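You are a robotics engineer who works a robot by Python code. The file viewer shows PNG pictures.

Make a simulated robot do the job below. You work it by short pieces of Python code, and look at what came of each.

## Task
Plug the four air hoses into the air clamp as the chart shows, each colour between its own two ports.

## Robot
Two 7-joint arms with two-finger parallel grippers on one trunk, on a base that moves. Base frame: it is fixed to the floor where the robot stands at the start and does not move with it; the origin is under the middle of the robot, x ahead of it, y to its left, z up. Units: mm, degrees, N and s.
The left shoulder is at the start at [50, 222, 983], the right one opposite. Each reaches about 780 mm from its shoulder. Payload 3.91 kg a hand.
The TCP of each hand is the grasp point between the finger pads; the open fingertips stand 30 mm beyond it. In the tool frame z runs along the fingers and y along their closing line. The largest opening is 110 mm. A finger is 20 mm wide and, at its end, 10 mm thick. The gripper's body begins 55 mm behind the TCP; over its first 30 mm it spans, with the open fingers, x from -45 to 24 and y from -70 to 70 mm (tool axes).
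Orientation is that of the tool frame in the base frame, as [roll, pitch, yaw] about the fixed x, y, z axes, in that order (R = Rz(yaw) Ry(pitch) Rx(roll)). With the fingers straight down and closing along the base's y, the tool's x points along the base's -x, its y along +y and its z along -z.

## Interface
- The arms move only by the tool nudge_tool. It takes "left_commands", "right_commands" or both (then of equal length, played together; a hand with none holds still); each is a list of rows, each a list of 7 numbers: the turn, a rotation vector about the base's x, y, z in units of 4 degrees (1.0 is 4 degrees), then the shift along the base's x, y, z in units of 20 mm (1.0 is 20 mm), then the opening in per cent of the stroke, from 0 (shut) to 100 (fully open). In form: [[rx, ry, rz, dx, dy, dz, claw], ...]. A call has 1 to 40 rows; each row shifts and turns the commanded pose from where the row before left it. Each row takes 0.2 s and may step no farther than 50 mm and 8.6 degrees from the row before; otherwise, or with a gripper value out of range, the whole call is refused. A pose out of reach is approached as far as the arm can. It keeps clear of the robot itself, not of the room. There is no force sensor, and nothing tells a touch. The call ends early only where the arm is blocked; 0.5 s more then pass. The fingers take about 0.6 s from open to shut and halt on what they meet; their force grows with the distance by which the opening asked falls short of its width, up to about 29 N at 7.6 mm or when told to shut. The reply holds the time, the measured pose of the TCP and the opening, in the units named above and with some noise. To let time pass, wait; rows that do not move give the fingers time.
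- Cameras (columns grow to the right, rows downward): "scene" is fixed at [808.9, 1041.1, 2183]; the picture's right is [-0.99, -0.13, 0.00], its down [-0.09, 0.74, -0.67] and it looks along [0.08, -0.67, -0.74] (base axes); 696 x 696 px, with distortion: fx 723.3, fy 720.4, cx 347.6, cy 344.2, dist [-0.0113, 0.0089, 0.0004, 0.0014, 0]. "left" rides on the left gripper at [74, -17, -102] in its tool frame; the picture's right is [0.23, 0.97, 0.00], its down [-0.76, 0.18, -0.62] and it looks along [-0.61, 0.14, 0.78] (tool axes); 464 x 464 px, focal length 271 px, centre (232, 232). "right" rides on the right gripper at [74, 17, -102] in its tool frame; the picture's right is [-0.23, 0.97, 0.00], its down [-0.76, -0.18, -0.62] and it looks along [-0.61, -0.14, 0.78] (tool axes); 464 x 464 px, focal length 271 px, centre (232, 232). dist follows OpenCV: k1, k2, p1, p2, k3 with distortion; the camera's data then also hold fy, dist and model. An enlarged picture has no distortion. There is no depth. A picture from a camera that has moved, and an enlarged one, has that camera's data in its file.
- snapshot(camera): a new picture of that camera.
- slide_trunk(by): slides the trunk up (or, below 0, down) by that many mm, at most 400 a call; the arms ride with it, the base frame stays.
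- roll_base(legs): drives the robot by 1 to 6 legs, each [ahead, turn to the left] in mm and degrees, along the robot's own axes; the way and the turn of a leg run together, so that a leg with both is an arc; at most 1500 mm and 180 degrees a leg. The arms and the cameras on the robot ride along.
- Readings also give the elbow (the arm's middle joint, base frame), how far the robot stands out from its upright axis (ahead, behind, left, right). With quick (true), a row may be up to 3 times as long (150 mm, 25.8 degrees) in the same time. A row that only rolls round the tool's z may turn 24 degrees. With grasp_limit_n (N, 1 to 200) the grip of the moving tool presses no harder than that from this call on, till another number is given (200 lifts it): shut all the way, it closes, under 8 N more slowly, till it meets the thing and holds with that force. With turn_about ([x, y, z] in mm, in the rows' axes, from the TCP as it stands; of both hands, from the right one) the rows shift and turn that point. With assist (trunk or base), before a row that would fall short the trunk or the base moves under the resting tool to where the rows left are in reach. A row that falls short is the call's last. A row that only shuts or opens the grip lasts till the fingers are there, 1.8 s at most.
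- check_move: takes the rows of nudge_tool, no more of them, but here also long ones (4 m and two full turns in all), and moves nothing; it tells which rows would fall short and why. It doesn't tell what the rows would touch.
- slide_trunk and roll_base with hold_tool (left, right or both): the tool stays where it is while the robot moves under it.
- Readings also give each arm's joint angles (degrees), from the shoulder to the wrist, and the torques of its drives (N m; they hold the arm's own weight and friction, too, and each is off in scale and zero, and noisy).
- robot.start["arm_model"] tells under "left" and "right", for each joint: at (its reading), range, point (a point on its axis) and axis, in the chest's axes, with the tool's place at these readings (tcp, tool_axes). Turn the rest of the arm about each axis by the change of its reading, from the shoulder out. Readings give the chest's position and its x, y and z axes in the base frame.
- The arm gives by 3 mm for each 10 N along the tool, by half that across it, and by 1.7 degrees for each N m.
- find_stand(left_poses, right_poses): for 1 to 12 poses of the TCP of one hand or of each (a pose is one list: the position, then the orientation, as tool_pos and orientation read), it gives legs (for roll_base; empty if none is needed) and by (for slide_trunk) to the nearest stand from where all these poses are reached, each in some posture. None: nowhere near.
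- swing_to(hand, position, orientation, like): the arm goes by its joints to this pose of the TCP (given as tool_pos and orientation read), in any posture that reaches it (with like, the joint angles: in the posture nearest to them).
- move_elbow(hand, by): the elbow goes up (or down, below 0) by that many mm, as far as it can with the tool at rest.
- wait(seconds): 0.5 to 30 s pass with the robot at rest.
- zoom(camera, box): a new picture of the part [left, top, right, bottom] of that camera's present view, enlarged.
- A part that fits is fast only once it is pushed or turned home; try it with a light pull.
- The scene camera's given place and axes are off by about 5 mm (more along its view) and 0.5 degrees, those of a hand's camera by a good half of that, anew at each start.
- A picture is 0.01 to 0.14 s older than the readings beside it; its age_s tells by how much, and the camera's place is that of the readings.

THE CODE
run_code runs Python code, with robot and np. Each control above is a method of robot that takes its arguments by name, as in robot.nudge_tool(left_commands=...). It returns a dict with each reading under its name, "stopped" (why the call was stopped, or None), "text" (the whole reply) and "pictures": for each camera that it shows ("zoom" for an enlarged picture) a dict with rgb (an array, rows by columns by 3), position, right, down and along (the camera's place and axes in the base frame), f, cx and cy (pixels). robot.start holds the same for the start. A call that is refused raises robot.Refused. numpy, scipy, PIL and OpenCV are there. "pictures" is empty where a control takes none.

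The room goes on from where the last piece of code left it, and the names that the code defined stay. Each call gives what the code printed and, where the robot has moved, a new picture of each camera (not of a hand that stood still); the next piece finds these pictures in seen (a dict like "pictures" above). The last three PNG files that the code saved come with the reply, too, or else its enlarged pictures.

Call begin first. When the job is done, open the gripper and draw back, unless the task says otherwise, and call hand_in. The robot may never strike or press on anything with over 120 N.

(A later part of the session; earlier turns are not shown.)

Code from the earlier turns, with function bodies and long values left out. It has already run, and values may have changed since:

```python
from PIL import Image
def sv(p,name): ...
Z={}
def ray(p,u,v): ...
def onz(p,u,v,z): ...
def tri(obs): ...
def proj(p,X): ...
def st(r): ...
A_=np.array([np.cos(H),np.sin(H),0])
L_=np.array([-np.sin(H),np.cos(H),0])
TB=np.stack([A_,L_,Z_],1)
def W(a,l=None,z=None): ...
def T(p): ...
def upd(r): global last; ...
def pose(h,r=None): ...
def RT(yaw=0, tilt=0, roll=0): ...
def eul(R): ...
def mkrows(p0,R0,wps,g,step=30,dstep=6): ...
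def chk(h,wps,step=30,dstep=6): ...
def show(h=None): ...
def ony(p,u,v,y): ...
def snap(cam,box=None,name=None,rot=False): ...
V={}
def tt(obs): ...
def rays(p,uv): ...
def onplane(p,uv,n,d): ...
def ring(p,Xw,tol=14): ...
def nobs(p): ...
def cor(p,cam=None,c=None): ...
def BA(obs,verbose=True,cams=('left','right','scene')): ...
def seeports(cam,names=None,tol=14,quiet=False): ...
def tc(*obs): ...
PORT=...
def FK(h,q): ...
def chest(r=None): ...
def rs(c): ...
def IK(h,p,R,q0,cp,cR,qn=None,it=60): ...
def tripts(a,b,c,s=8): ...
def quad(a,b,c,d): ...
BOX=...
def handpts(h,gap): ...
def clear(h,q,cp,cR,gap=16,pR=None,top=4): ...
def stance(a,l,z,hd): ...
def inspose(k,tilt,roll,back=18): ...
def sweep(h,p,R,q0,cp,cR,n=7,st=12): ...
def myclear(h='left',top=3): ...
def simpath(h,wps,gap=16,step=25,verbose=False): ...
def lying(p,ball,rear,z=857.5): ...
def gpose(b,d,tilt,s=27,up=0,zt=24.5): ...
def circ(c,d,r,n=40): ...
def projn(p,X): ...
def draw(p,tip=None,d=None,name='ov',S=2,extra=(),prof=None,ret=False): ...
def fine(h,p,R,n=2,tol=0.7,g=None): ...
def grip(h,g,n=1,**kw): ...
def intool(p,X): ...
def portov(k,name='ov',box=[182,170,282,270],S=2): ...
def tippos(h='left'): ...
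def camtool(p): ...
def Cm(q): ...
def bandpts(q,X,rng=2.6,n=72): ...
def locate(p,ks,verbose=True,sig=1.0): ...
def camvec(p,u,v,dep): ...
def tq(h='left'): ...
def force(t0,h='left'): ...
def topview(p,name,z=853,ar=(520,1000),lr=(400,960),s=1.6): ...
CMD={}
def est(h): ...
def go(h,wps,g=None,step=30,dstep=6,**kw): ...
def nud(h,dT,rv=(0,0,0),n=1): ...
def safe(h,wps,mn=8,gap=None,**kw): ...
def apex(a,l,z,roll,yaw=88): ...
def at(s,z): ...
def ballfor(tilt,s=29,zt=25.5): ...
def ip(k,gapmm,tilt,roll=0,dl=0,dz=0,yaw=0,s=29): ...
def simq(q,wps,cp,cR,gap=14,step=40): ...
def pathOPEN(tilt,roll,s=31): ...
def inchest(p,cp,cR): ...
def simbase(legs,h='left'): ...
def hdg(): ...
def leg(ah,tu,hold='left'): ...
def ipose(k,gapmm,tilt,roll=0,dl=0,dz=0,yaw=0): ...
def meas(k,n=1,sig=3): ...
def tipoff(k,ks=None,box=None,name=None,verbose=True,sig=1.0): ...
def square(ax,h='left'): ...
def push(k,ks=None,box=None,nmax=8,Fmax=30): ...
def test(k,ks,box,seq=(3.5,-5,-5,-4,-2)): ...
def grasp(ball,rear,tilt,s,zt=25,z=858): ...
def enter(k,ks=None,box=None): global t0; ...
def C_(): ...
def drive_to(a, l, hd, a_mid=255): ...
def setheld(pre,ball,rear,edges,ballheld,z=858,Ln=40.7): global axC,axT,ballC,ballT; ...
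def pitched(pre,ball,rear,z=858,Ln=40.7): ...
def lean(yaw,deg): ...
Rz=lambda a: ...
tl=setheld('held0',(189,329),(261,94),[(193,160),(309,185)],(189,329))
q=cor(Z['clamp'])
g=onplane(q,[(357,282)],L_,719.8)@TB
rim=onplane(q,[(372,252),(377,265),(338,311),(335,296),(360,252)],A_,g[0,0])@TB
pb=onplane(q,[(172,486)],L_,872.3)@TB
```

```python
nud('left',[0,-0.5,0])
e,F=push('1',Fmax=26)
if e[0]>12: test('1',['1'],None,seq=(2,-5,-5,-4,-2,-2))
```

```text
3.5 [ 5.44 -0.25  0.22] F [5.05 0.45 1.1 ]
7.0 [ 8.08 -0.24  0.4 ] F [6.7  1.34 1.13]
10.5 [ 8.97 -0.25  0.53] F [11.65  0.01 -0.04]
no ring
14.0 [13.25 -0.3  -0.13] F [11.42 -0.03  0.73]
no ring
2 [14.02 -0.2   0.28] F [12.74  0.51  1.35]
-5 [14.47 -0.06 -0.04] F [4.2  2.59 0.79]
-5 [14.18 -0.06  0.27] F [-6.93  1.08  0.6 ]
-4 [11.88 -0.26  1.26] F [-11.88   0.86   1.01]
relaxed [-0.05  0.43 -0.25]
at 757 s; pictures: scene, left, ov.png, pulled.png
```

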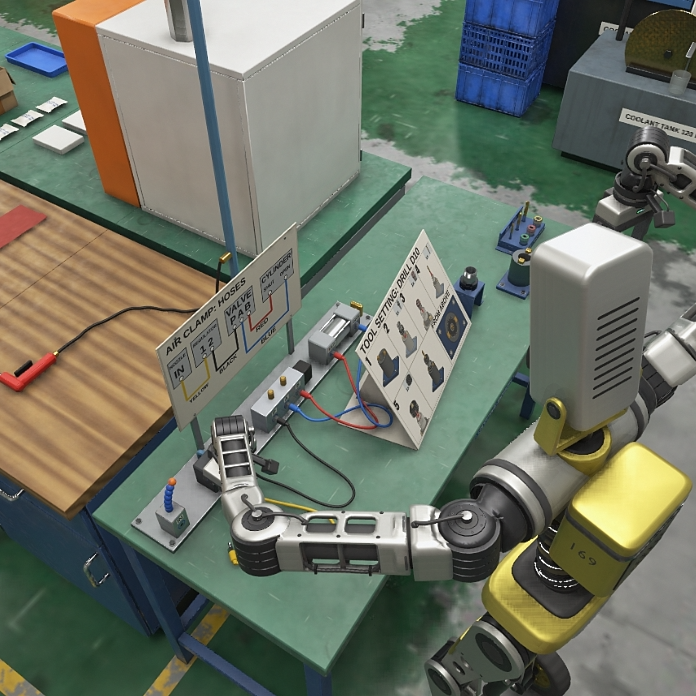

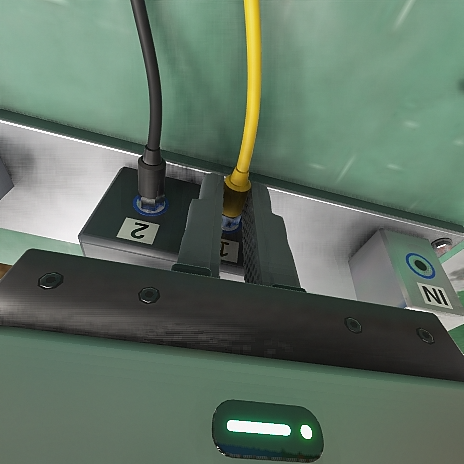

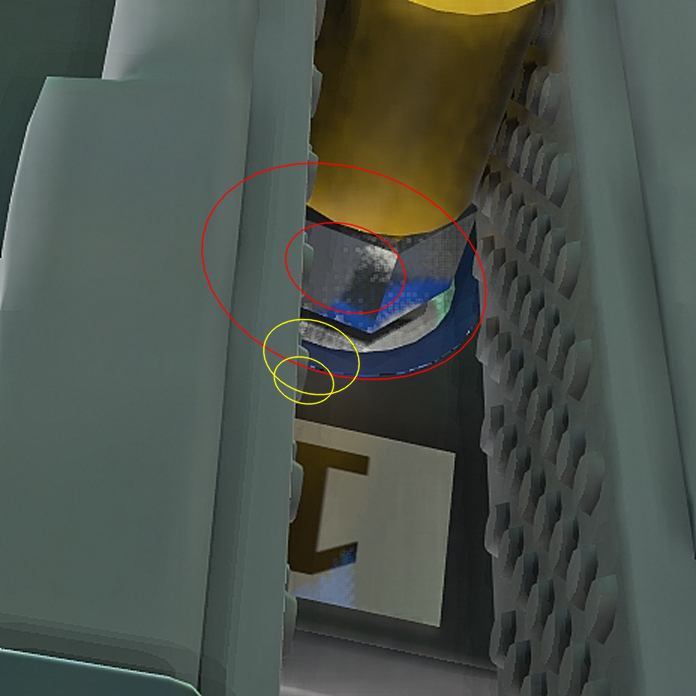

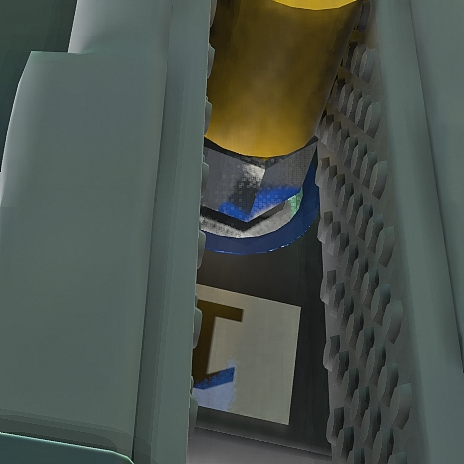

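```python
show('left')
grip('left',22);CMD.clear();p0,R0=pose('left')
safe('left',[(p0-R0[:,2]*32+W(-3,0,0),R0)],mn=2,step=6)
show('left')
```

```text
left T [921.9  742.92 917.3 ] z [0.186, -0.05, -0.981] x [-0.983, -0.012, -0.186] gap 13.1 elb [ 671.92  923.6  1196.3 ] q [80.2, 46.9, -100.2, 73.6, -97.5, 61.8, -134.4]
chest [ 304.62  581.19 1236.9 ] base [526.0, 395.5, -40.4] t 757.1
left T [912.73 744.6  946.8 ] z [0.186, -0.05, -0.981] x [-0.983, -0.012, -0.186] gap 24.3 elb [ 668.19  934.22 1212.3 ] q [85.5, 50.0, -102.2, 79.5, -96.2, 64.7, -132.2]
chest [ 306.96  581.84 1233.6 ] base [526.0, 395.5, -40.4] t 759.8
at 760 s; pictures: scene, left
```

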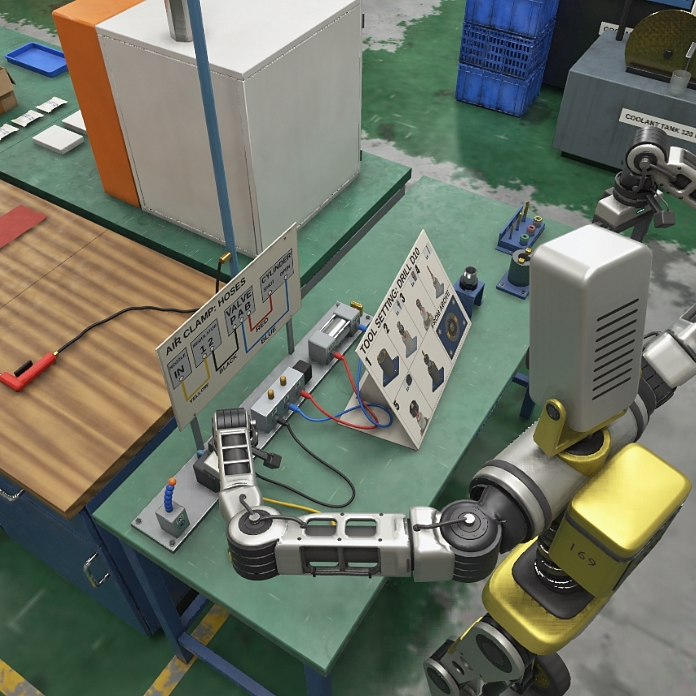

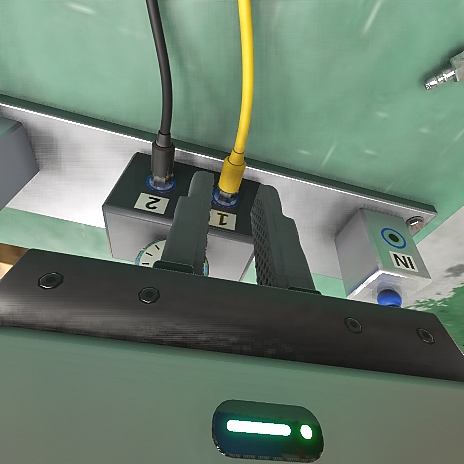

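```python
p0,R0=pose('left')
print(safe('left',[(p0+W(-25,5,25),R0),(W(810,840,990),RT(0,15,0))],mn=2))
show('left')
tv=topview(snap('left'),'top',ar=(660,1000),lr=(680,980),s=2.4,z=858)
```

```text
([(31, 'fin', 'reg'), (39, 'fin', 'gauge'), (51, 'body', 'pipe'), (61, 'body', 'gauge')], [92.0, 79.0, -104.0, 113.0, -107.0, 69.0, -127.0])
left T [809.66 841.19 989.6 ] z [0.255, -0.002, -0.967] x [-0.967, 0.0, -0.255] gap 24.3 elb [ 561.13 1042.19 1227.9 ] q [90.3, 79.4, -102.1, 112.7, -106.4, 69.6, -127.8]
chest [ 307.01  581.75 1233.6 ] base [526.0, 395.5, -40.4] t 762.2
at 762 s; pictures: scene, left, top.png
```

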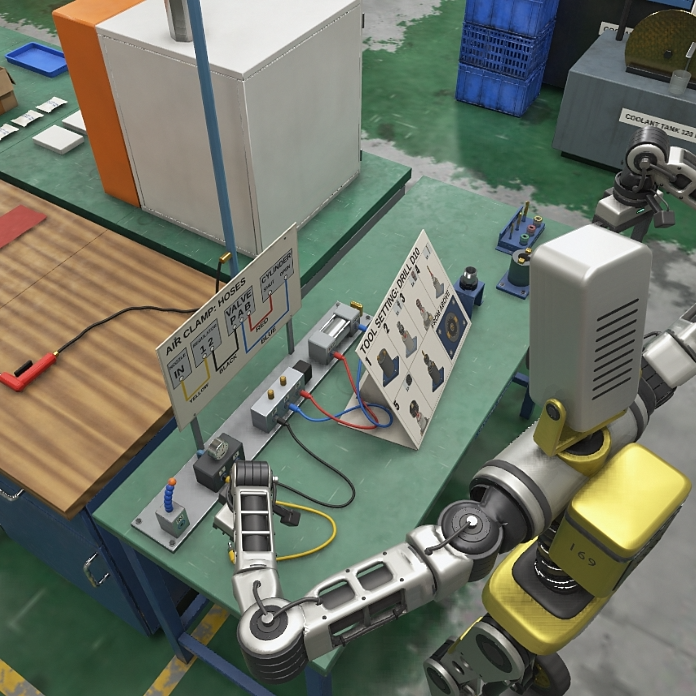

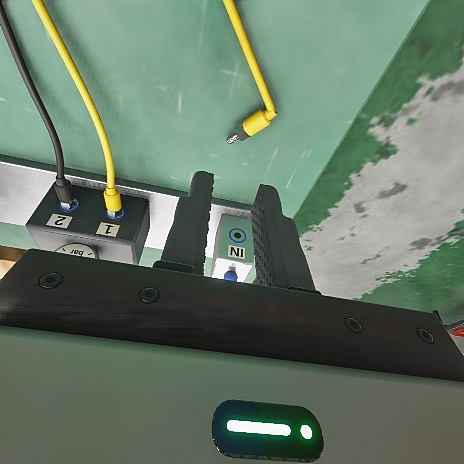

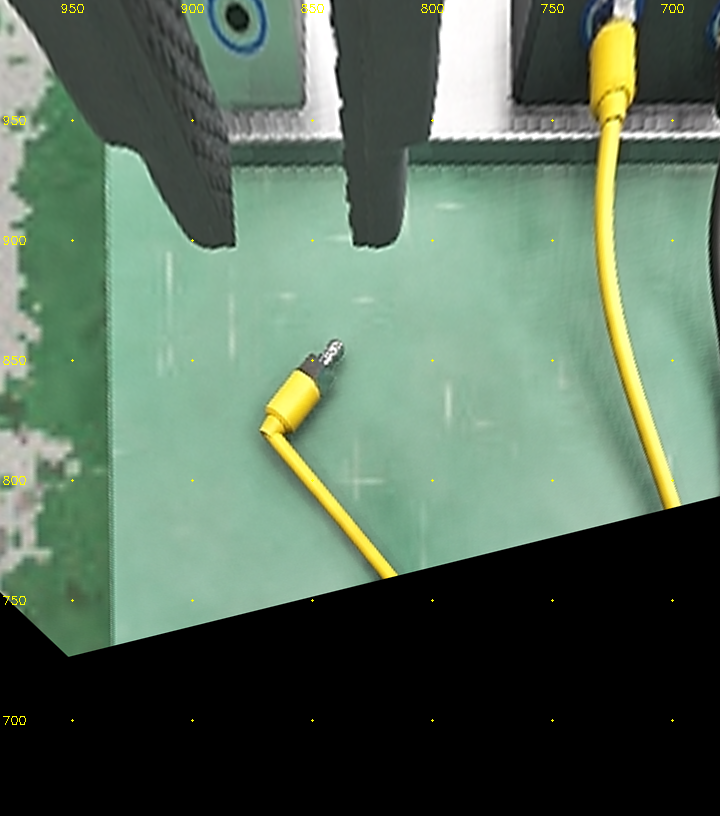

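```python
B=tv(336,346);Rr=tv(278,420);d=(B-Rr);print(B,Rr,np.linalg.norm(d));d/=np.linalg.norm(d);print(np.degrees(np.arctan2(d[1],d[0])))
b=B
for yaw in (-38,-33,-28):
  dd=np.array([np.cos(np.radians(yaw)),np.sin(np.radians(yaw)),0])
  for tilt in (22,26):
    wps=[gpose(b,dd,tilt,s=28,up=40),gpose(b,dd,tilt,s=28)]
    print(yaw,tilt,chk('left',wps)[:90],simpath('left',wps,28))
for tilt in (18,22,26):
    print(tilt,simpath('left',[ipose('IN',14,tilt,0),ipose('IN',-13,tilt,0)],13))
```

```text
[855.83 840.   858.  ] [825.   864.17 858.  ] 39.17553091181045
-38.08877288097534
-38 22 left hand would fall short: row 7 (row 7: joint 7 at its end (1 is at the shoulder); short ([(-9, 'ik', 'fail'), (-2, 'fin', 'table'), (69, 'body', 'table'), (85, 'body', 'nozzle')], [83.0, 77.0, -117.0, 97.0, -96.0, 35.0, -172.0])
-38 26 left hand would fall short: row 7 (row 7: joint 7 at its end (1 is at the shoulder); short ([(-9, 'ik', 'fail'), (-3, 'fin', 'table'), (65, 'body', 'table'), (76, 'cam', 'table')], [83.0, 79.0, -118.0, 98.0, -97.0, 30.0, -172.0])
-33 22 every row is in reach ([(-1, 'fin', 'table'), (73, 'body', 'table'), (84, 'cam', 'table'), (87, 'body', 'nozzle')], [78.0, 78.0, -111.0, 99.0, -103.0, 37.0, -171.0])
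-33 26 every row is in reach ([(-1, 'fin', 'table'), (69, 'body', 'table'), (75, 'cam', 'table'), (91, 'fin', 'nozzle')], [77.0, 80.0, -112.0, 101.0, -105.0, 31.0, -169.0])
-28 22 every row is in reach ([(-1, 'fin', 'table'), (73, 'body', 'table'), (84, 'cam', 'table'), (92, 'body', 'nozzle')], [78.0, 78.0, -111.0, 101.0, -108.0, 38.0, -160.0])
-28 26 every row is in reach ([(-1, 'fin', 'table'), (69, 'body', 'table'), (75, 'cam', 'table'), (94, 'fin', 'nozzle')], [77.0, 79.0, -112.0, 103.0, -113.0, 32.0, -157.0])
18 ([(6, 'fin', 'nozzle'), (14, 'body', 'pipe'), (30, 'fin', 'pipe'), (31, 'fin', 'table')], [81.0, 63.0, -105.0, 79.0, -101.0, 52.0, -143.0])
22 ([(5, 'fin', 'nozzle'), (20, 'body', 'pipe'), (28, 'fin', 'table'), (32, 'fin', 'pipe')], [81.0, 65.0, -106.0, 82.0, -107.0, 48.0, -138.0])
26 ([(5, 'fin', 'nozzle'), (26, 'body', 'pipe'), (26, 'fin', 'table'), (34, 'fin', 'pipe')], [80.0, 67.0, -106.0, 85.0, -113.0, 44.0, -132.0])
at 762 s; pictures: scene
```

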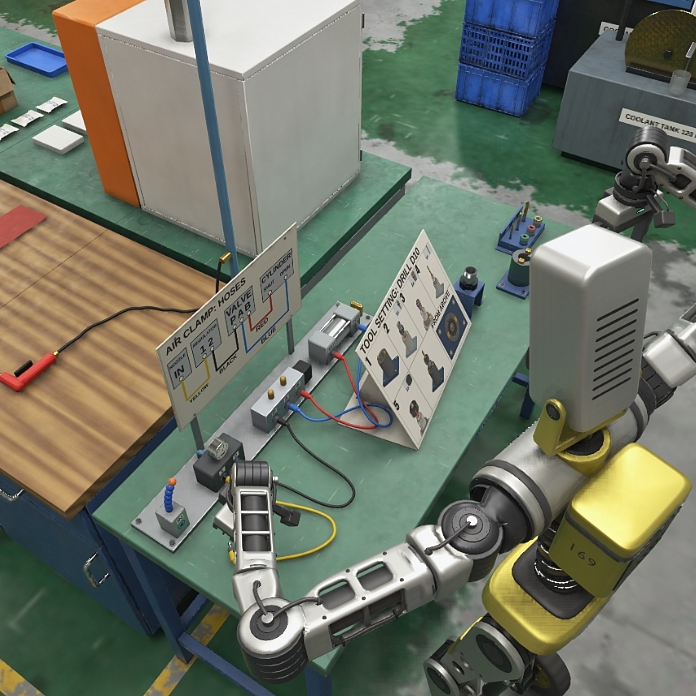

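```python
Rg=RT(-30,22);c=b-d*28.5
print(safe('left',[(W(c)-Rg[:,2]*(25+40),Rg)],g=28));show('left')
snap('left',[182,125,282,225],'pre')
```

```text
([(37, 'fin', 'table'), (105, 'fin', 'nozzle'), (110, 'body', 'table'), (113, 'body', 'pipe')], [82.0, 84.0, -108.0, 106.0, -104.0, 43.0, -168.0])
left T [812.37 870.15 918.9 ] z [0.325, -0.183, -0.928] x [-0.803, 0.465, -0.373] gap 31.2 elb [ 537.06 1055.24 1219.4 ] q [80.4, 84.3, -106.8, 106.1, -104.0, 43.5, -167.9]
chest [ 306.87  581.8  1233.6 ] base [526.0, 395.5, -40.4] t 764.3
at 764 s; pictures: scene, left, pre.png
```

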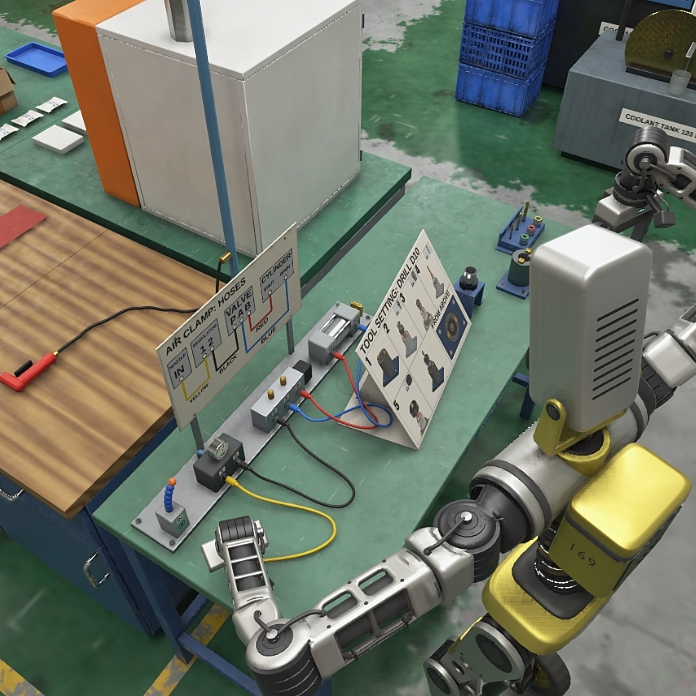

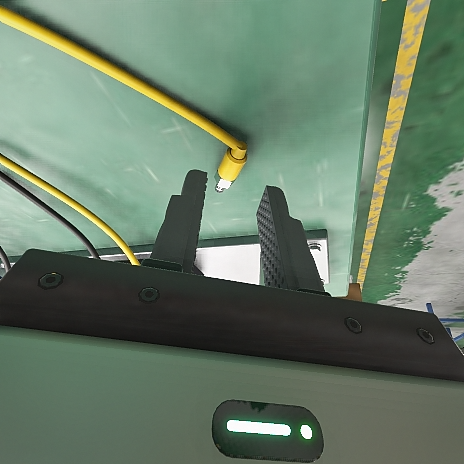

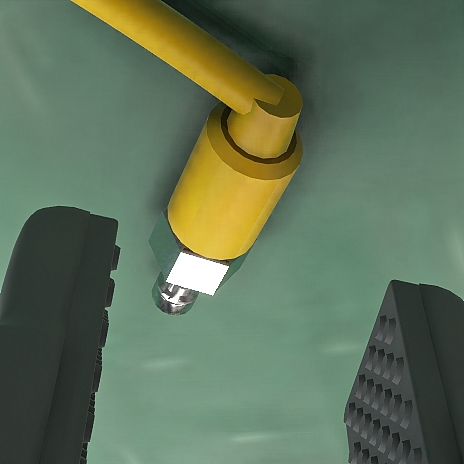

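```python
B,d,pit,yw=pitched('pre',(175,292),(256,135));print(B,d,pit,yw)
print(lying(V['pre'],(175,292),(256,135),858))
c=B-d*28.5;c[2]=858
Rg=RT(-30,22);pg=W(c)-Rg[:,2]*25
print(T(pg))
print(safe('left',[(pg-Rg[:,2]*12,Rg)],step=10));show('left')
snap('left',[182,150,282,250],'pre2')
```

```text
[854.97 842.16 857.29] [ 0.81 -0.59 -0.08] 4.4999999999999485 -35.989382678076375
(array([854.17, 842.53, 858.  ]), array([ 0.8, -0.6,  0. ]), np.float64(-37.21790833942907), np.float64(37.356476259820695))
[823.87 863.54 881.18]
([(11, 'fin', 'table'), (84, 'body', 'table'), (95, 'fin', 'nozzle'), (96, 'cam', 'table')], [78.0, 80.0, -109.0, 102.0, -105.0, 39.0, -167.0])
left T [819.75 866.64 892.3 ] z [0.325, -0.183, -0.928] x [-0.803, 0.465, -0.373] gap 31.2 elb [ 557.45 1045.33 1218.1 ] q [79.4, 79.9, -110.8, 101.6, -105.2, 38.4, -166.2]
chest [ 306.29  581.86 1236.1 ] base [526.0, 395.5, -40.4] t 765.8
at 766 s; pictures: scene, left, pre2.png
```

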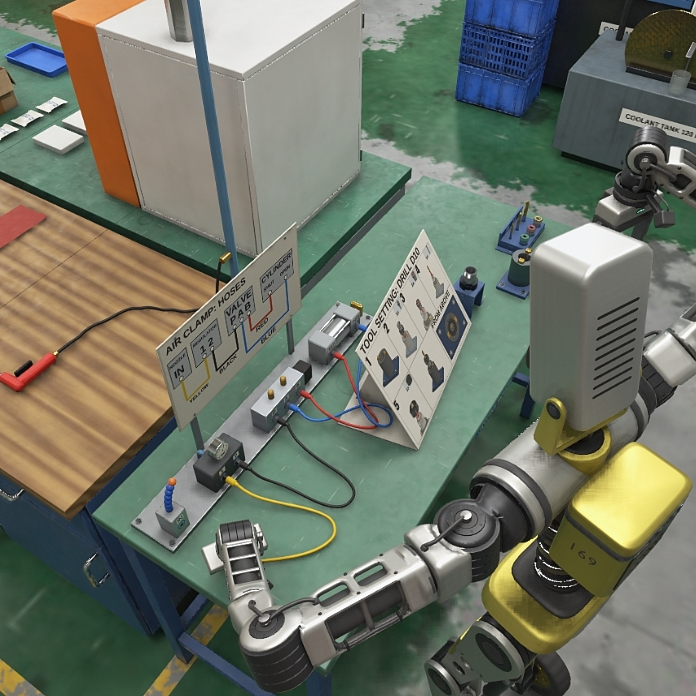

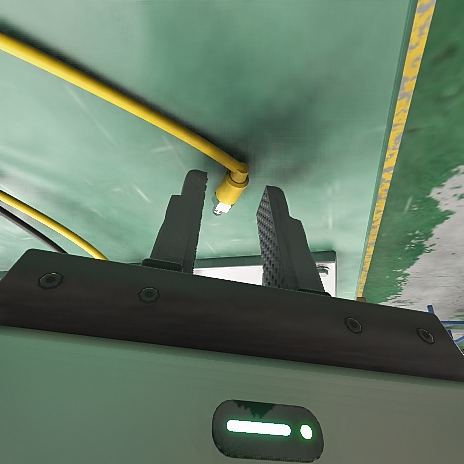

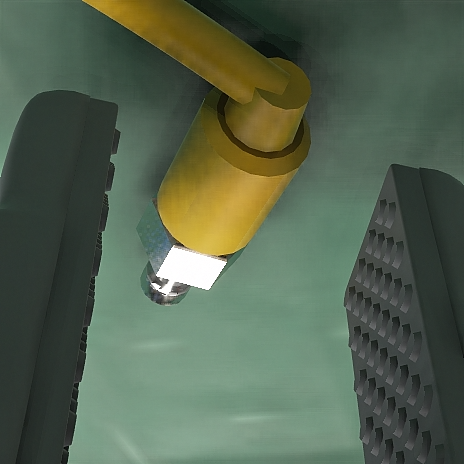

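```python
print(pitched('pre2',(165,282),(261,125)))
safe('left',[(pg,Rg)],step=5);show('left')
snap('left',[182,160,282,260],'pre')
for g in (22,17,12): grip('left',g,n=2)
print(grip('left',0));upd(robot.wait(seconds=0.5));show('left')
snap('left',[182,160,282,260],'held0')
```

```text
(array([854.36, 841.57, 857.34]), array([ 0.8 , -0.6 , -0.07]), np.float64(4.1999999999999496), np.float64(-36.75739756905861))
left T [825.32 862.5  881.8 ] z [0.326, -0.185, -0.927] x [-0.801, 0.466, -0.375] gap 31.2 elb [ 564.68 1036.23 1213.  ] q [78.1, 77.8, -111.1, 99.4, -105.3, 36.9, -165.7]
chest [ 306.38  581.9  1236.1 ] base [526.0, 395.5, -40.4] t 767.1
13.1
left T [825.15 862.87 881.8 ] z [0.32, -0.189, -0.928] x [-0.804, 0.464, -0.371] gap 13.1 elb [ 564.34 1038.83 1213.9 ] q [78.1, 77.8, -111.0, 99.2, -104.3, 36.9, -166.6]
chest [ 306.29  581.86 1236.1 ] base [526.0, 395.5, -40.4] t 770.6
at 771 s; pictures: scene, left, pre.png, held0.png
```

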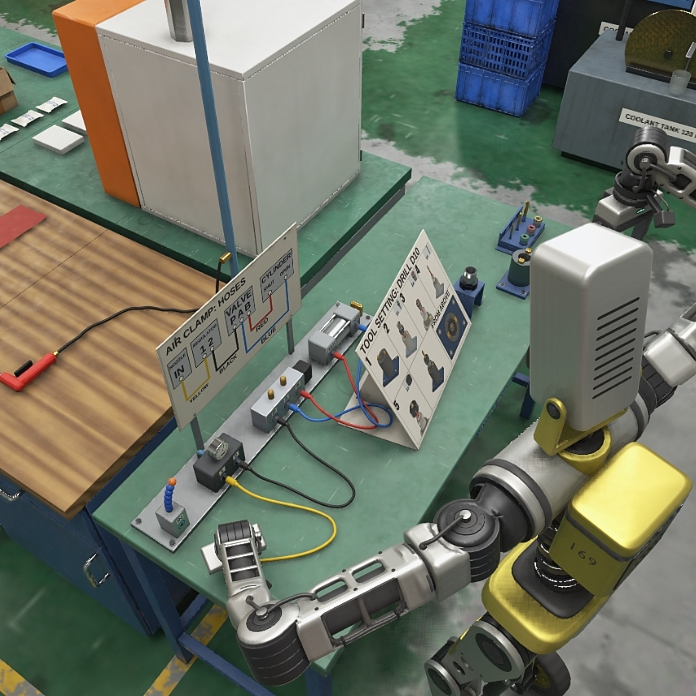

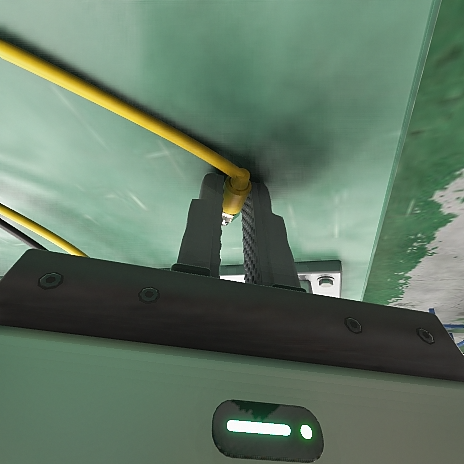

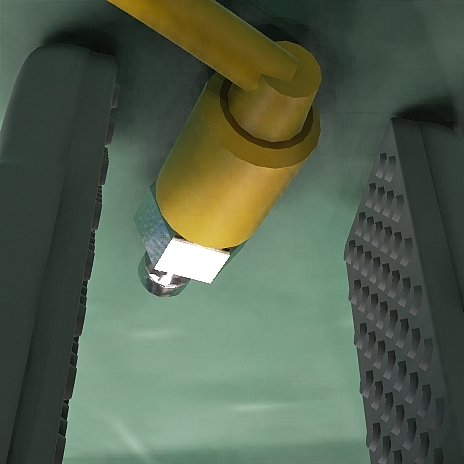

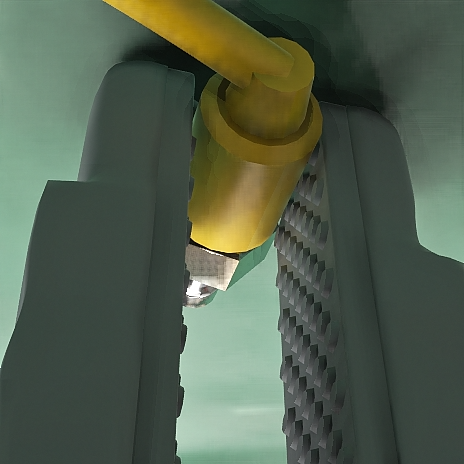

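```python
tl=setheld('pre',(163,272),(269,112),[(171,153),(281,192)],(191,282))
print(pitched('held0',(191,282),(261,111)))
p0,R0=pose('left')
w=[(p0+W(0,0,40),R0),ipose('IN',40,tl,0,dz=5,dl=-8,yaw=-10),ipose('IN',14,tl,0,dz=3,dl=-2)]
print([T(x[0]) for x in w],chk('left',w)[:80],simpath('left',w,13))
safe('left',w[:1],step=10);snap('left',[182,160,282,260],'held1')
```

```text
len(ph) [(-8, np.float64(30.4)), (-4, np.float64(33.4)), (0, np.float64(36.7)), (4, np.float64(40.3)), (8, np.float64(44.1))]
pitch 4.399999999999931 dia 13.483890527249377 dep 169.8833023853502 ballT [-22.56   0.28  34.63] tilt 26.440879534689966
(array([854.61, 846.52, 857.4 ]), array([ 0.86, -0.5 , -0.07]), np.float64(3.7999999999999514), np.float64(-30.12211844114629))
[array([825.15, 862.87, 921.8 ]), array([866.67, 870.21, 918.96]), array([892.18, 870.02, 916.96])] every row is in reach ([(20, 'fin', 'table'), (32, 'fin', 'nozzle'), (53, 'body', 'pipe'), (54, 'fin', 'pipe')], [81.0, 71.0, -107.0, 94.0, -118.0, 46.0, -127.0])
at 773 s; pictures: scene, left, held1.png
```

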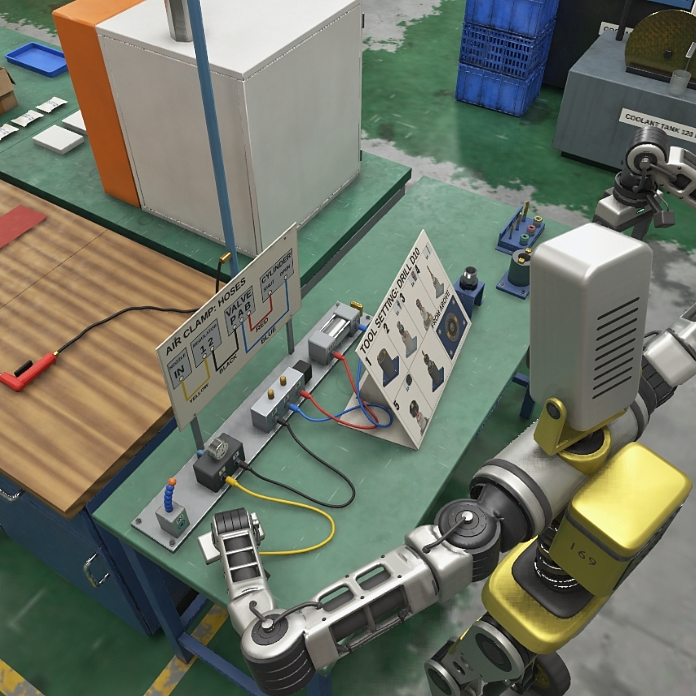

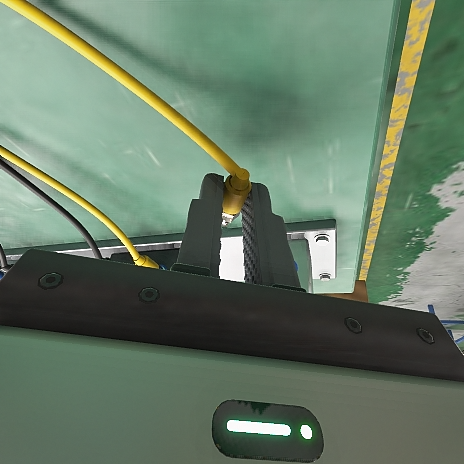

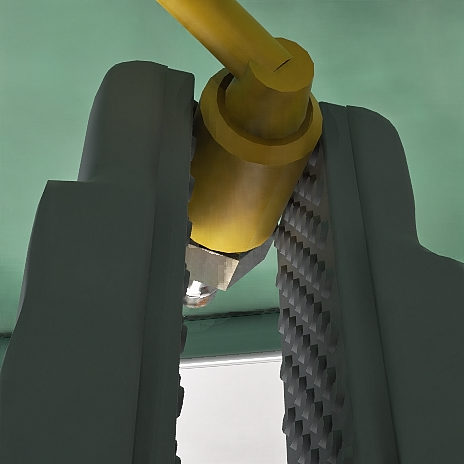

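```python
tl=26.2
w=[ipose('IN',40,tl,0,dz=5,dl=-8,yaw=-10),ipose('IN',14,tl,0,dz=3,dl=-1)]
print(safe('left',w,step=12));show('left')
snap('left',[182,160,282,260],'held1')
print(tipoff('IN',None,None,name='ov'))
```

```text
([(32, 'fin', 'nozzle'), (36, 'fin', 'table'), (53, 'body', 'pipe'), (54, 'fin', 'pipe')], [80.0, 71.0, -106.0, 93.0, -118.0, 46.0, -128.0])
left T [891.66 870.49 917.  ] z [0.441, -0.006, -0.897] x [-0.897, 0.002, -0.442] gap 12.9 elb [ 596.3 1018.1 1211.8] q [82.9, 71.2, -109.1, 93.5, -116.8, 45.5, -127.9]
chest [ 307.22  581.3  1233.3 ] base [526.0, 395.5, -40.4] t 774.9
(k, ks=None, box=None, name=None, verbose=True, sig=1.0)
loc [0.69 0.61 1.37] {'IN': 28} rms 0.026
tip-port [-13.99  -2.26   4.11] axis [ 1.   -0.01 -0.  ]
(array([-13.99,  -2.26,   4.11]), array([ 1.  , -0.01, -0.  ]))
at 775 s; pictures: scene, left, held1.png, ov.png
```

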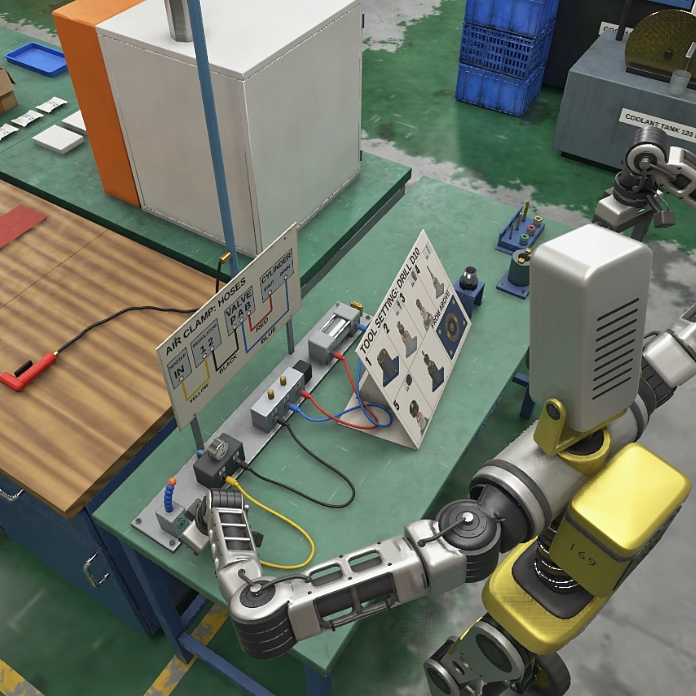

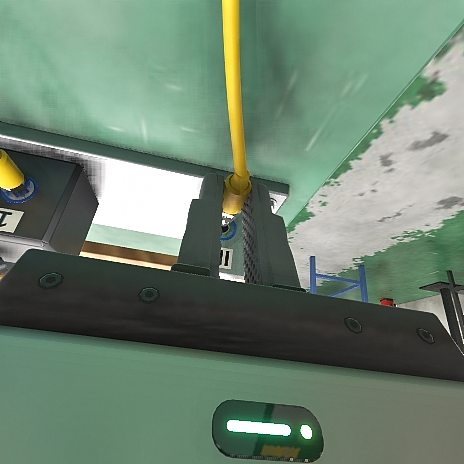

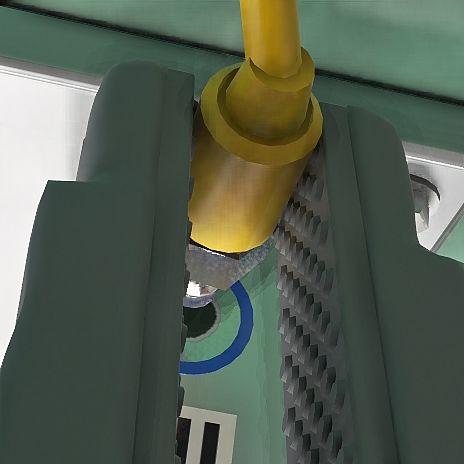

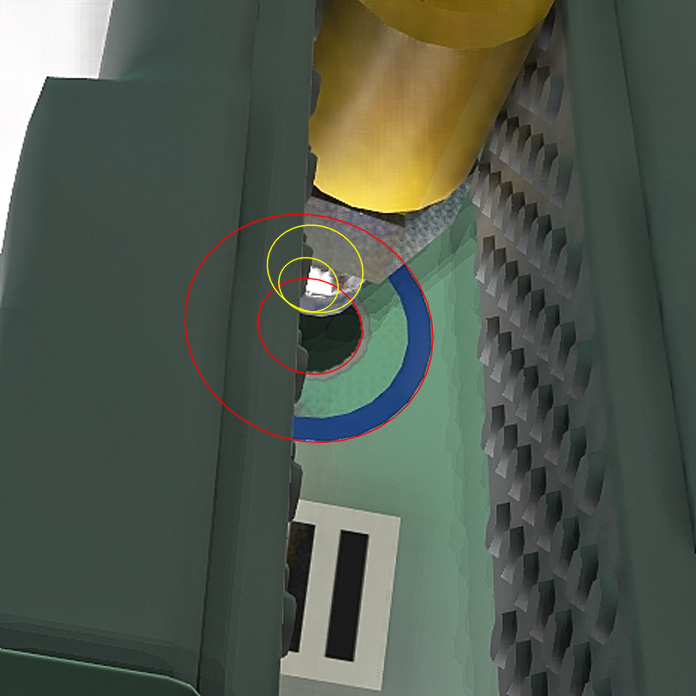

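```python
safe('left',[ipose('IN',5,tl,0,dl=0,dz=-0.5)],step=8)
enter('IN');show('left')
```

```text
loc [ 0.16 -0.    0.12] {'IN': 25} rms 0.026
tip-port [-5.54 -0.77  0.52] axis [ 1.   -0.01 -0.  ]
loc [0.34 0.77 0.89] {'IN': 23} rms 0.019
tip-port [-1.82  0.2   0.  ] axis [ 1.   -0.01 -0.  ]
loc [ 0.2  -0.06  0.03] {'IN': 26} rms 0.027
tip-port [-1.52 -0.64 -0.01] axis [ 1.   -0.01 -0.  ]
loc [ 0.66 -0.25  1.06] {'IN': 23} rms 0.024
tip-port [ 0.55 -0.62  0.85] axis [ 1.   -0.01 -0.  ]
F [ 2.93  0.57 -2.14]
loc [0.   0.98 0.29] {'IN': 22} rms 0.025
tip-port [ 2.59 -0.49  0.42] axis [ 1.   -0.01 -0.01]
F [ 6.17  0.47 -2.38]
left T [907.5  870.59 913.4 ] z [0.44, -0.006, -0.898] x [-0.898, 0.002, -0.44] gap 12.9 elb [ 606.18 1009.46 1209.7 ] q [82.2, 68.4, -108.7, 88.3, -113.8, 44.4, -131.1]
chest [ 305.56  581.08 1235.  ] base [525.9, 395.5, -40.4] t 780.4
at 780 s; pictures: scene, left, ov0.png, ov1.png, ov2.png
```

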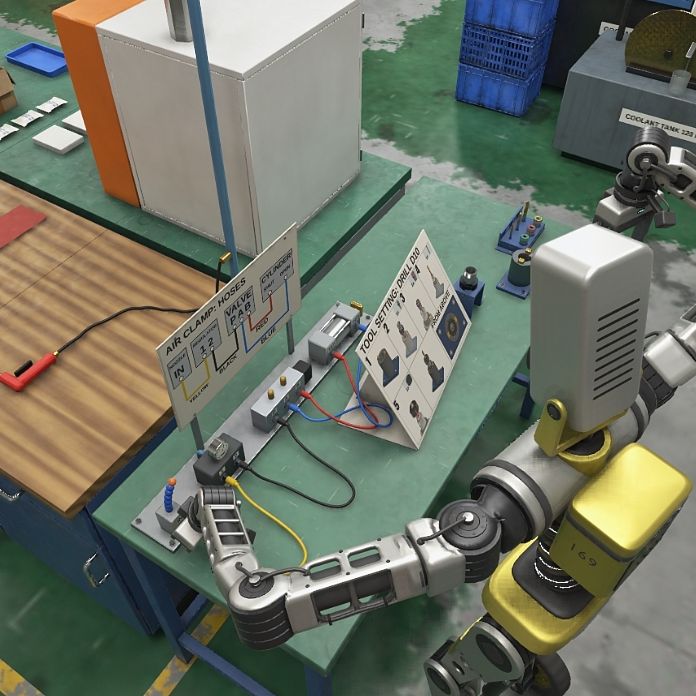

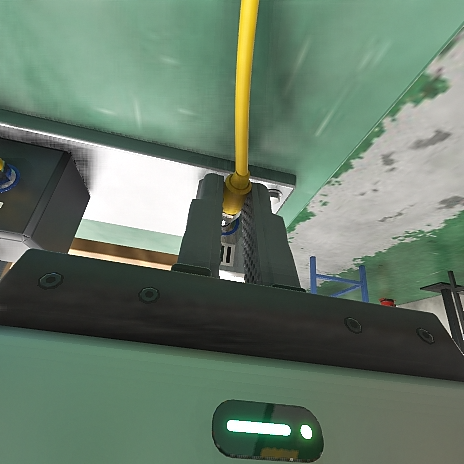

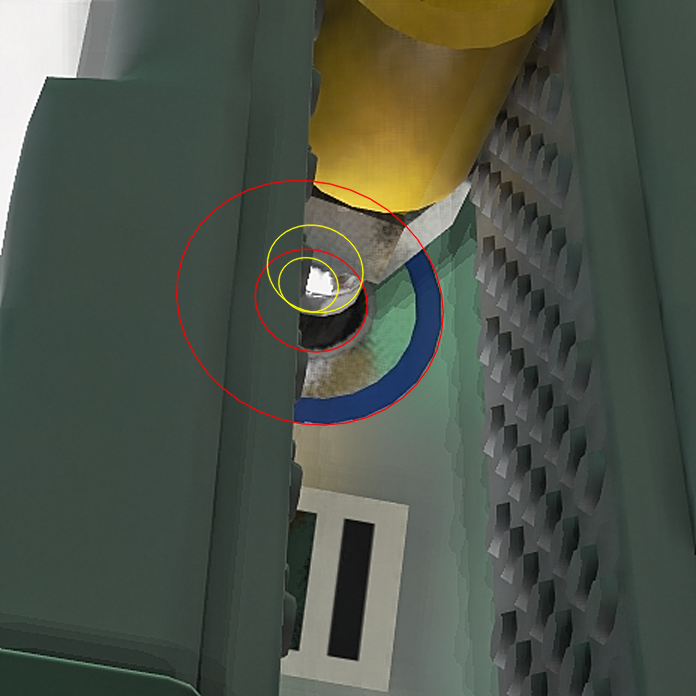

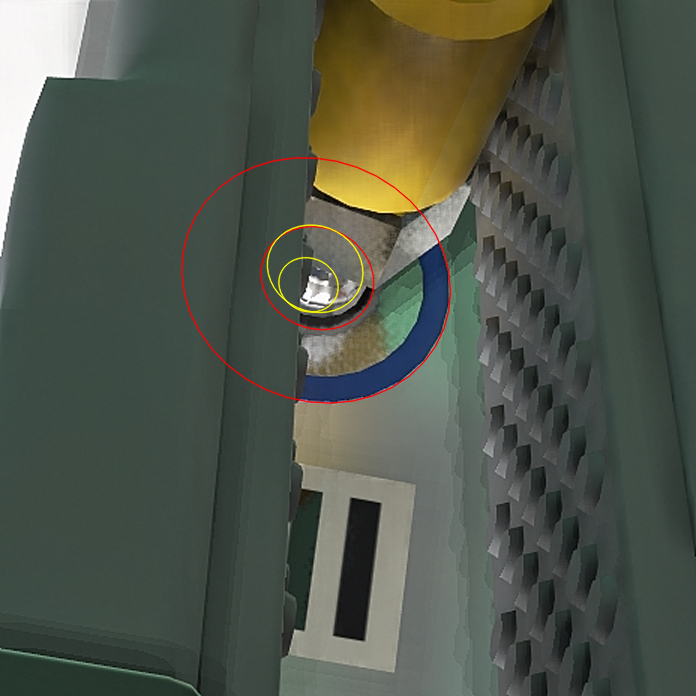

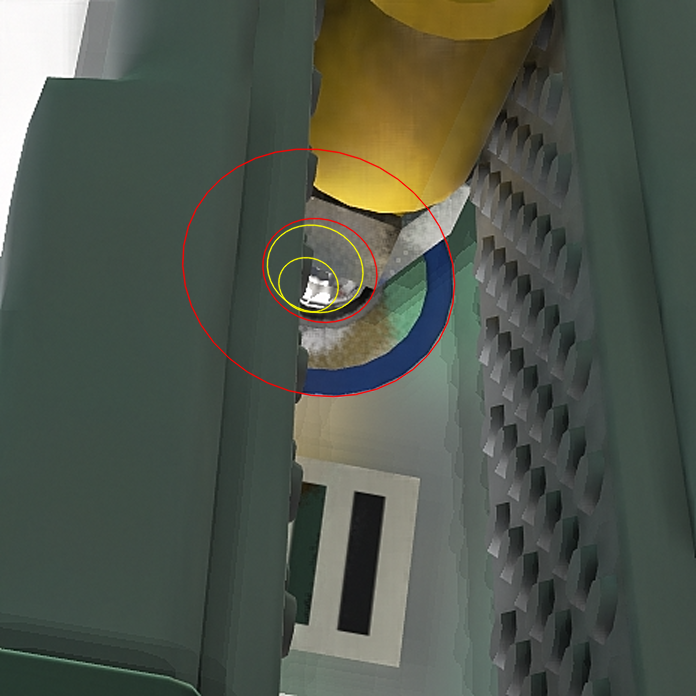

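```python
e,F=push('IN',Fmax=26);show('left')
snap('left',[182,160,282,260],'held2')
```

```text
3.5 [ 4.42 -0.57  0.82] F [ 8.88  1.17 -2.38]
7.0 [ 5.31 -0.62  0.95] F [12.82  1.37 -2.12]
10.5 [ 6.94 -0.53  0.72] F [17.54  1.42 -1.61]
no ring
14.0 [11.27 -0.65  1.09] F [17.42  1.86 -2.9 ]
17.5 [11.17 -0.56  0.91] F [24.46  2.28 -1.88]
21.0 [11.89 -0.5   0.54] F [29.87  2.81 -3.98]
left T [917.39 870.9  914.3 ] z [0.416, -0.002, -0.909] x [-0.909, 0.002, -0.416] gap 12.9 elb [ 616.07 1001.5  1209.4 ] q [82.2, 65.9, -108.1, 83.8, -109.1, 45.4, -135.5]
chest [ 302.37  582.46 1234.  ] base [525.9, 395.5, -40.4] t 786.3
at 786 s; pictures: scene, right, left, ov.png, held2.png
```

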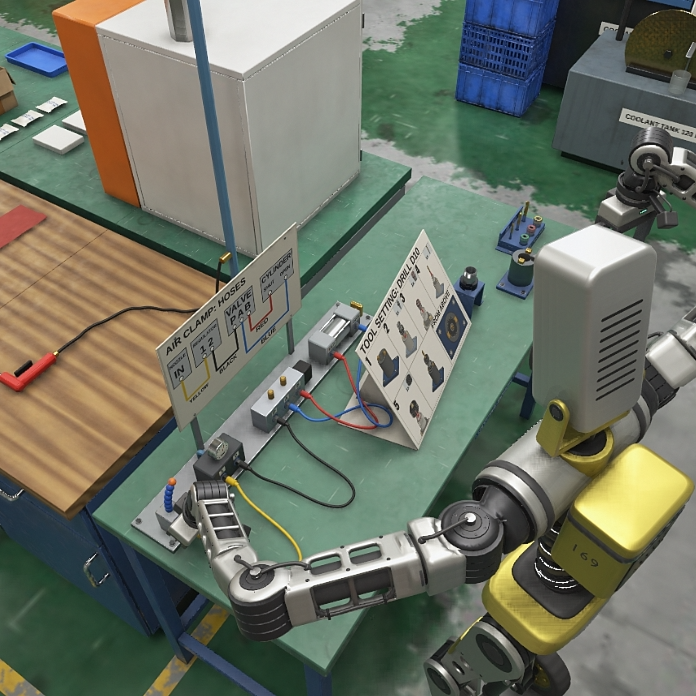

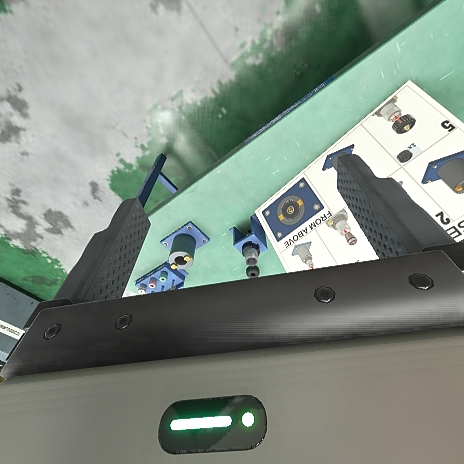

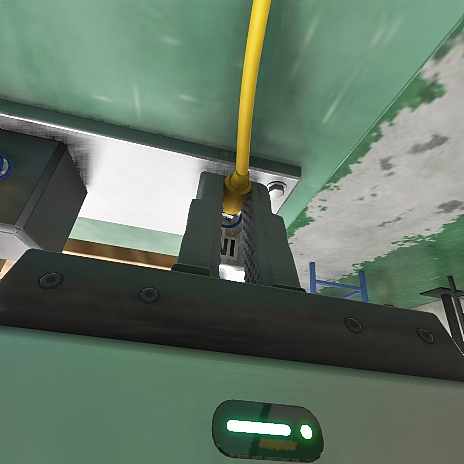

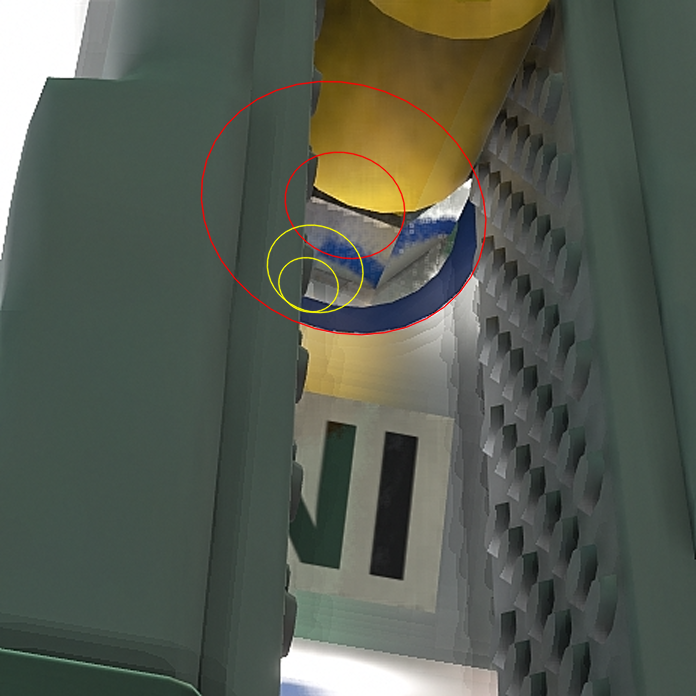

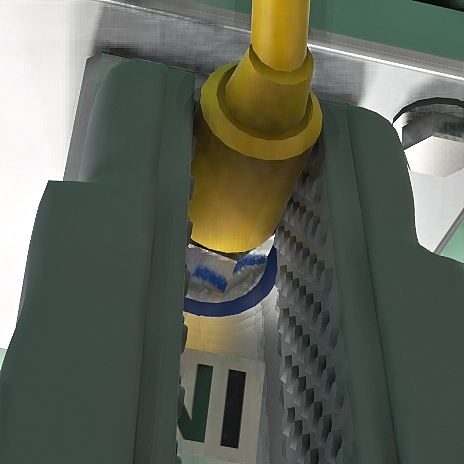

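```python
test('IN',['IN'],None,seq=(-6,-6,-5,-4,-2,-2,-2));show('left')
```

```text
-6 [11.09 -0.61  1.01] F [18.72  1.01 -2.64]
-6 [ 9.83 -0.9   1.76] F [ 9.26  0.42 -2.44]
-5 [10.88 -0.68  1.32] F [-1.88 -1.1  -3.4 ]
-4 [11.31 -0.66  1.2 ] F [-9.83 -1.82 -2.33]
relaxed [-2.07 -0.36 -3.34]
left T [916.7  871.91 913.6 ] z [0.443, -0.001, -0.896] x [-0.896, 0.002, -0.443] gap 12.9 elb [ 608.79 1005.27 1208.1 ] q [81.8, 67.3, -107.9, 86.5, -113.3, 44.4, -131.9]
chest [ 308.04  582.13 1234.1 ] base [526.0, 395.5, -40.4] t 791.4
at 791 s; pictures: scene, right, pulled.png
```

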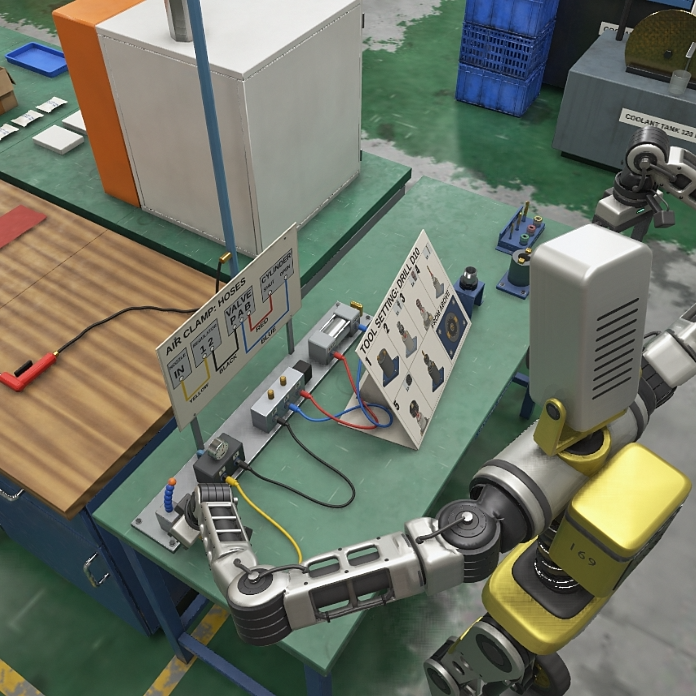

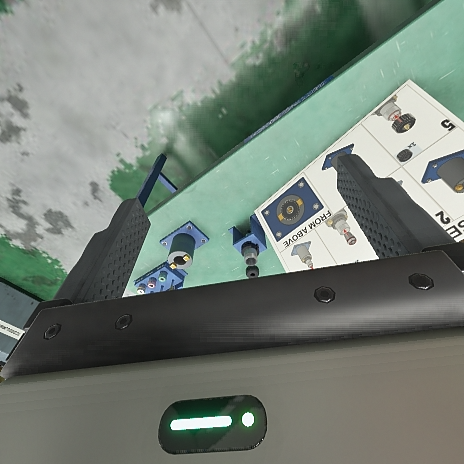

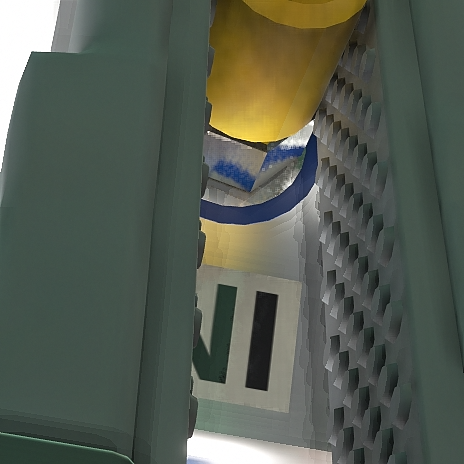

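```python
grip('left',22);CMD.clear();p0,R0=pose('left')
safe('left',[(p0-R0[:,2]*34+W(-3,0,0),R0)],mn=2,step=6)
p0,R0=pose('left')
w=[(p0+W(-15,0,30),R0),(W(880,830,1030),RT(0,-5,0))]
print(chk('left',w)[:200],simpath('left',w,24))
safe('left',w[:1],mn=4);show('left')
```

```text
every row is in reach ([(33, 'fin', 'nozzle'), (46, 'fin', 'pipe'), (60, 'body', 'pipe'), (77, 'fin', 'table')], [96.0, 58.0, -102.0, 77.0, -83.0, 88.0, -147.0])
left T [884.87 872.51 974.2 ] z [0.445, -0.002, -0.896] x [-0.896, 0.0, -0.445] gap 24.1 elb [ 574.14 1032.26 1224.1 ] q [87.8, 76.2, -104.4, 100.0, -113.8, 54.6, -131.3]
chest [ 308.    582.22 1234.1 ] base [526.0, 395.5, -40.4] t 795.4
at 795 s; pictures: scene, left
```

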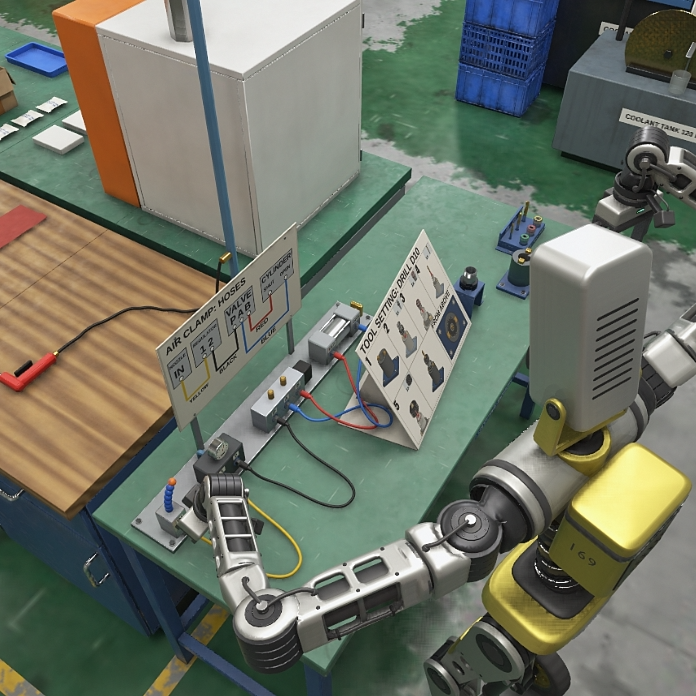

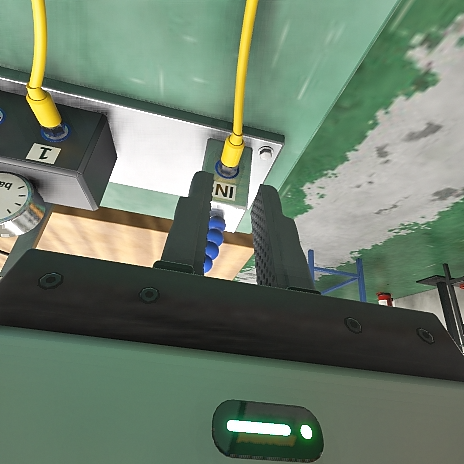

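```python
print({k:np.round(v,1).tolist() for k,v in PORT.items()})
def look(k,a=895,z=1030,tilt=-5,g=60):
    print(k,safe('left',[(W(a,PORT[k][1]+17,z),RT(0,tilt,0))],mn=15,g=g)[0][:2])
    upd(robot.wait(seconds=0.5))
    p=snap('left');uv=projn(cor(p),W(PORT[k]+np.array([-15,0,0]))[None])[0]
    x,y=int(round(uv[0])),int(round(uv[1]))
    return np.array(snap('left',[x-36,y-36,x+36,y+36])['rgb']).astype('uint8')
ims=[look(k) for k in ('IN','1','2')]
Image.fromarray(np.hstack(ims)).save('cmp.png');show('left')
```

```text
{'IN': [945.3, 872.3, 893.0], '1': [945.5, 742.3, 893.0], '2': [945.8, 697.3, 893.0], 'P': [946.5, 562.3, 893.0], 'A': [946.5, 517.3, 893.0], 'B': [946.5, 472.3, 893.0], 'SHUT': [946.7, 331.7, 892.8], 'OPEN': [946.6, 222.2, 892.8]}
IN [(53, 'fin', 'nozzle'), (54, 'fin', 'pipe')]
1 [(57, 'fin', 'pipe'), (61, 'fin', 'gauge')]
2 [(61, 'fin', 'gauge'), (76, 'fin', 'pipe')]
left T [ 894.18  715.54 1029.5 ] z [-0.092, -0.002, -0.996] x [-0.996, 0.002, 0.092] gap 65.7 elb [ 688.82  895.4  1244.2 ] q [92.6, 41.6, -98.1, 69.9, -82.3, 88.5, -137.1]
chest [ 308.09  582.26 1234.9 ] base [526.0, 395.5, -40.4] t 802.2
at 802 s; pictures: scene, left, cmp.png
```

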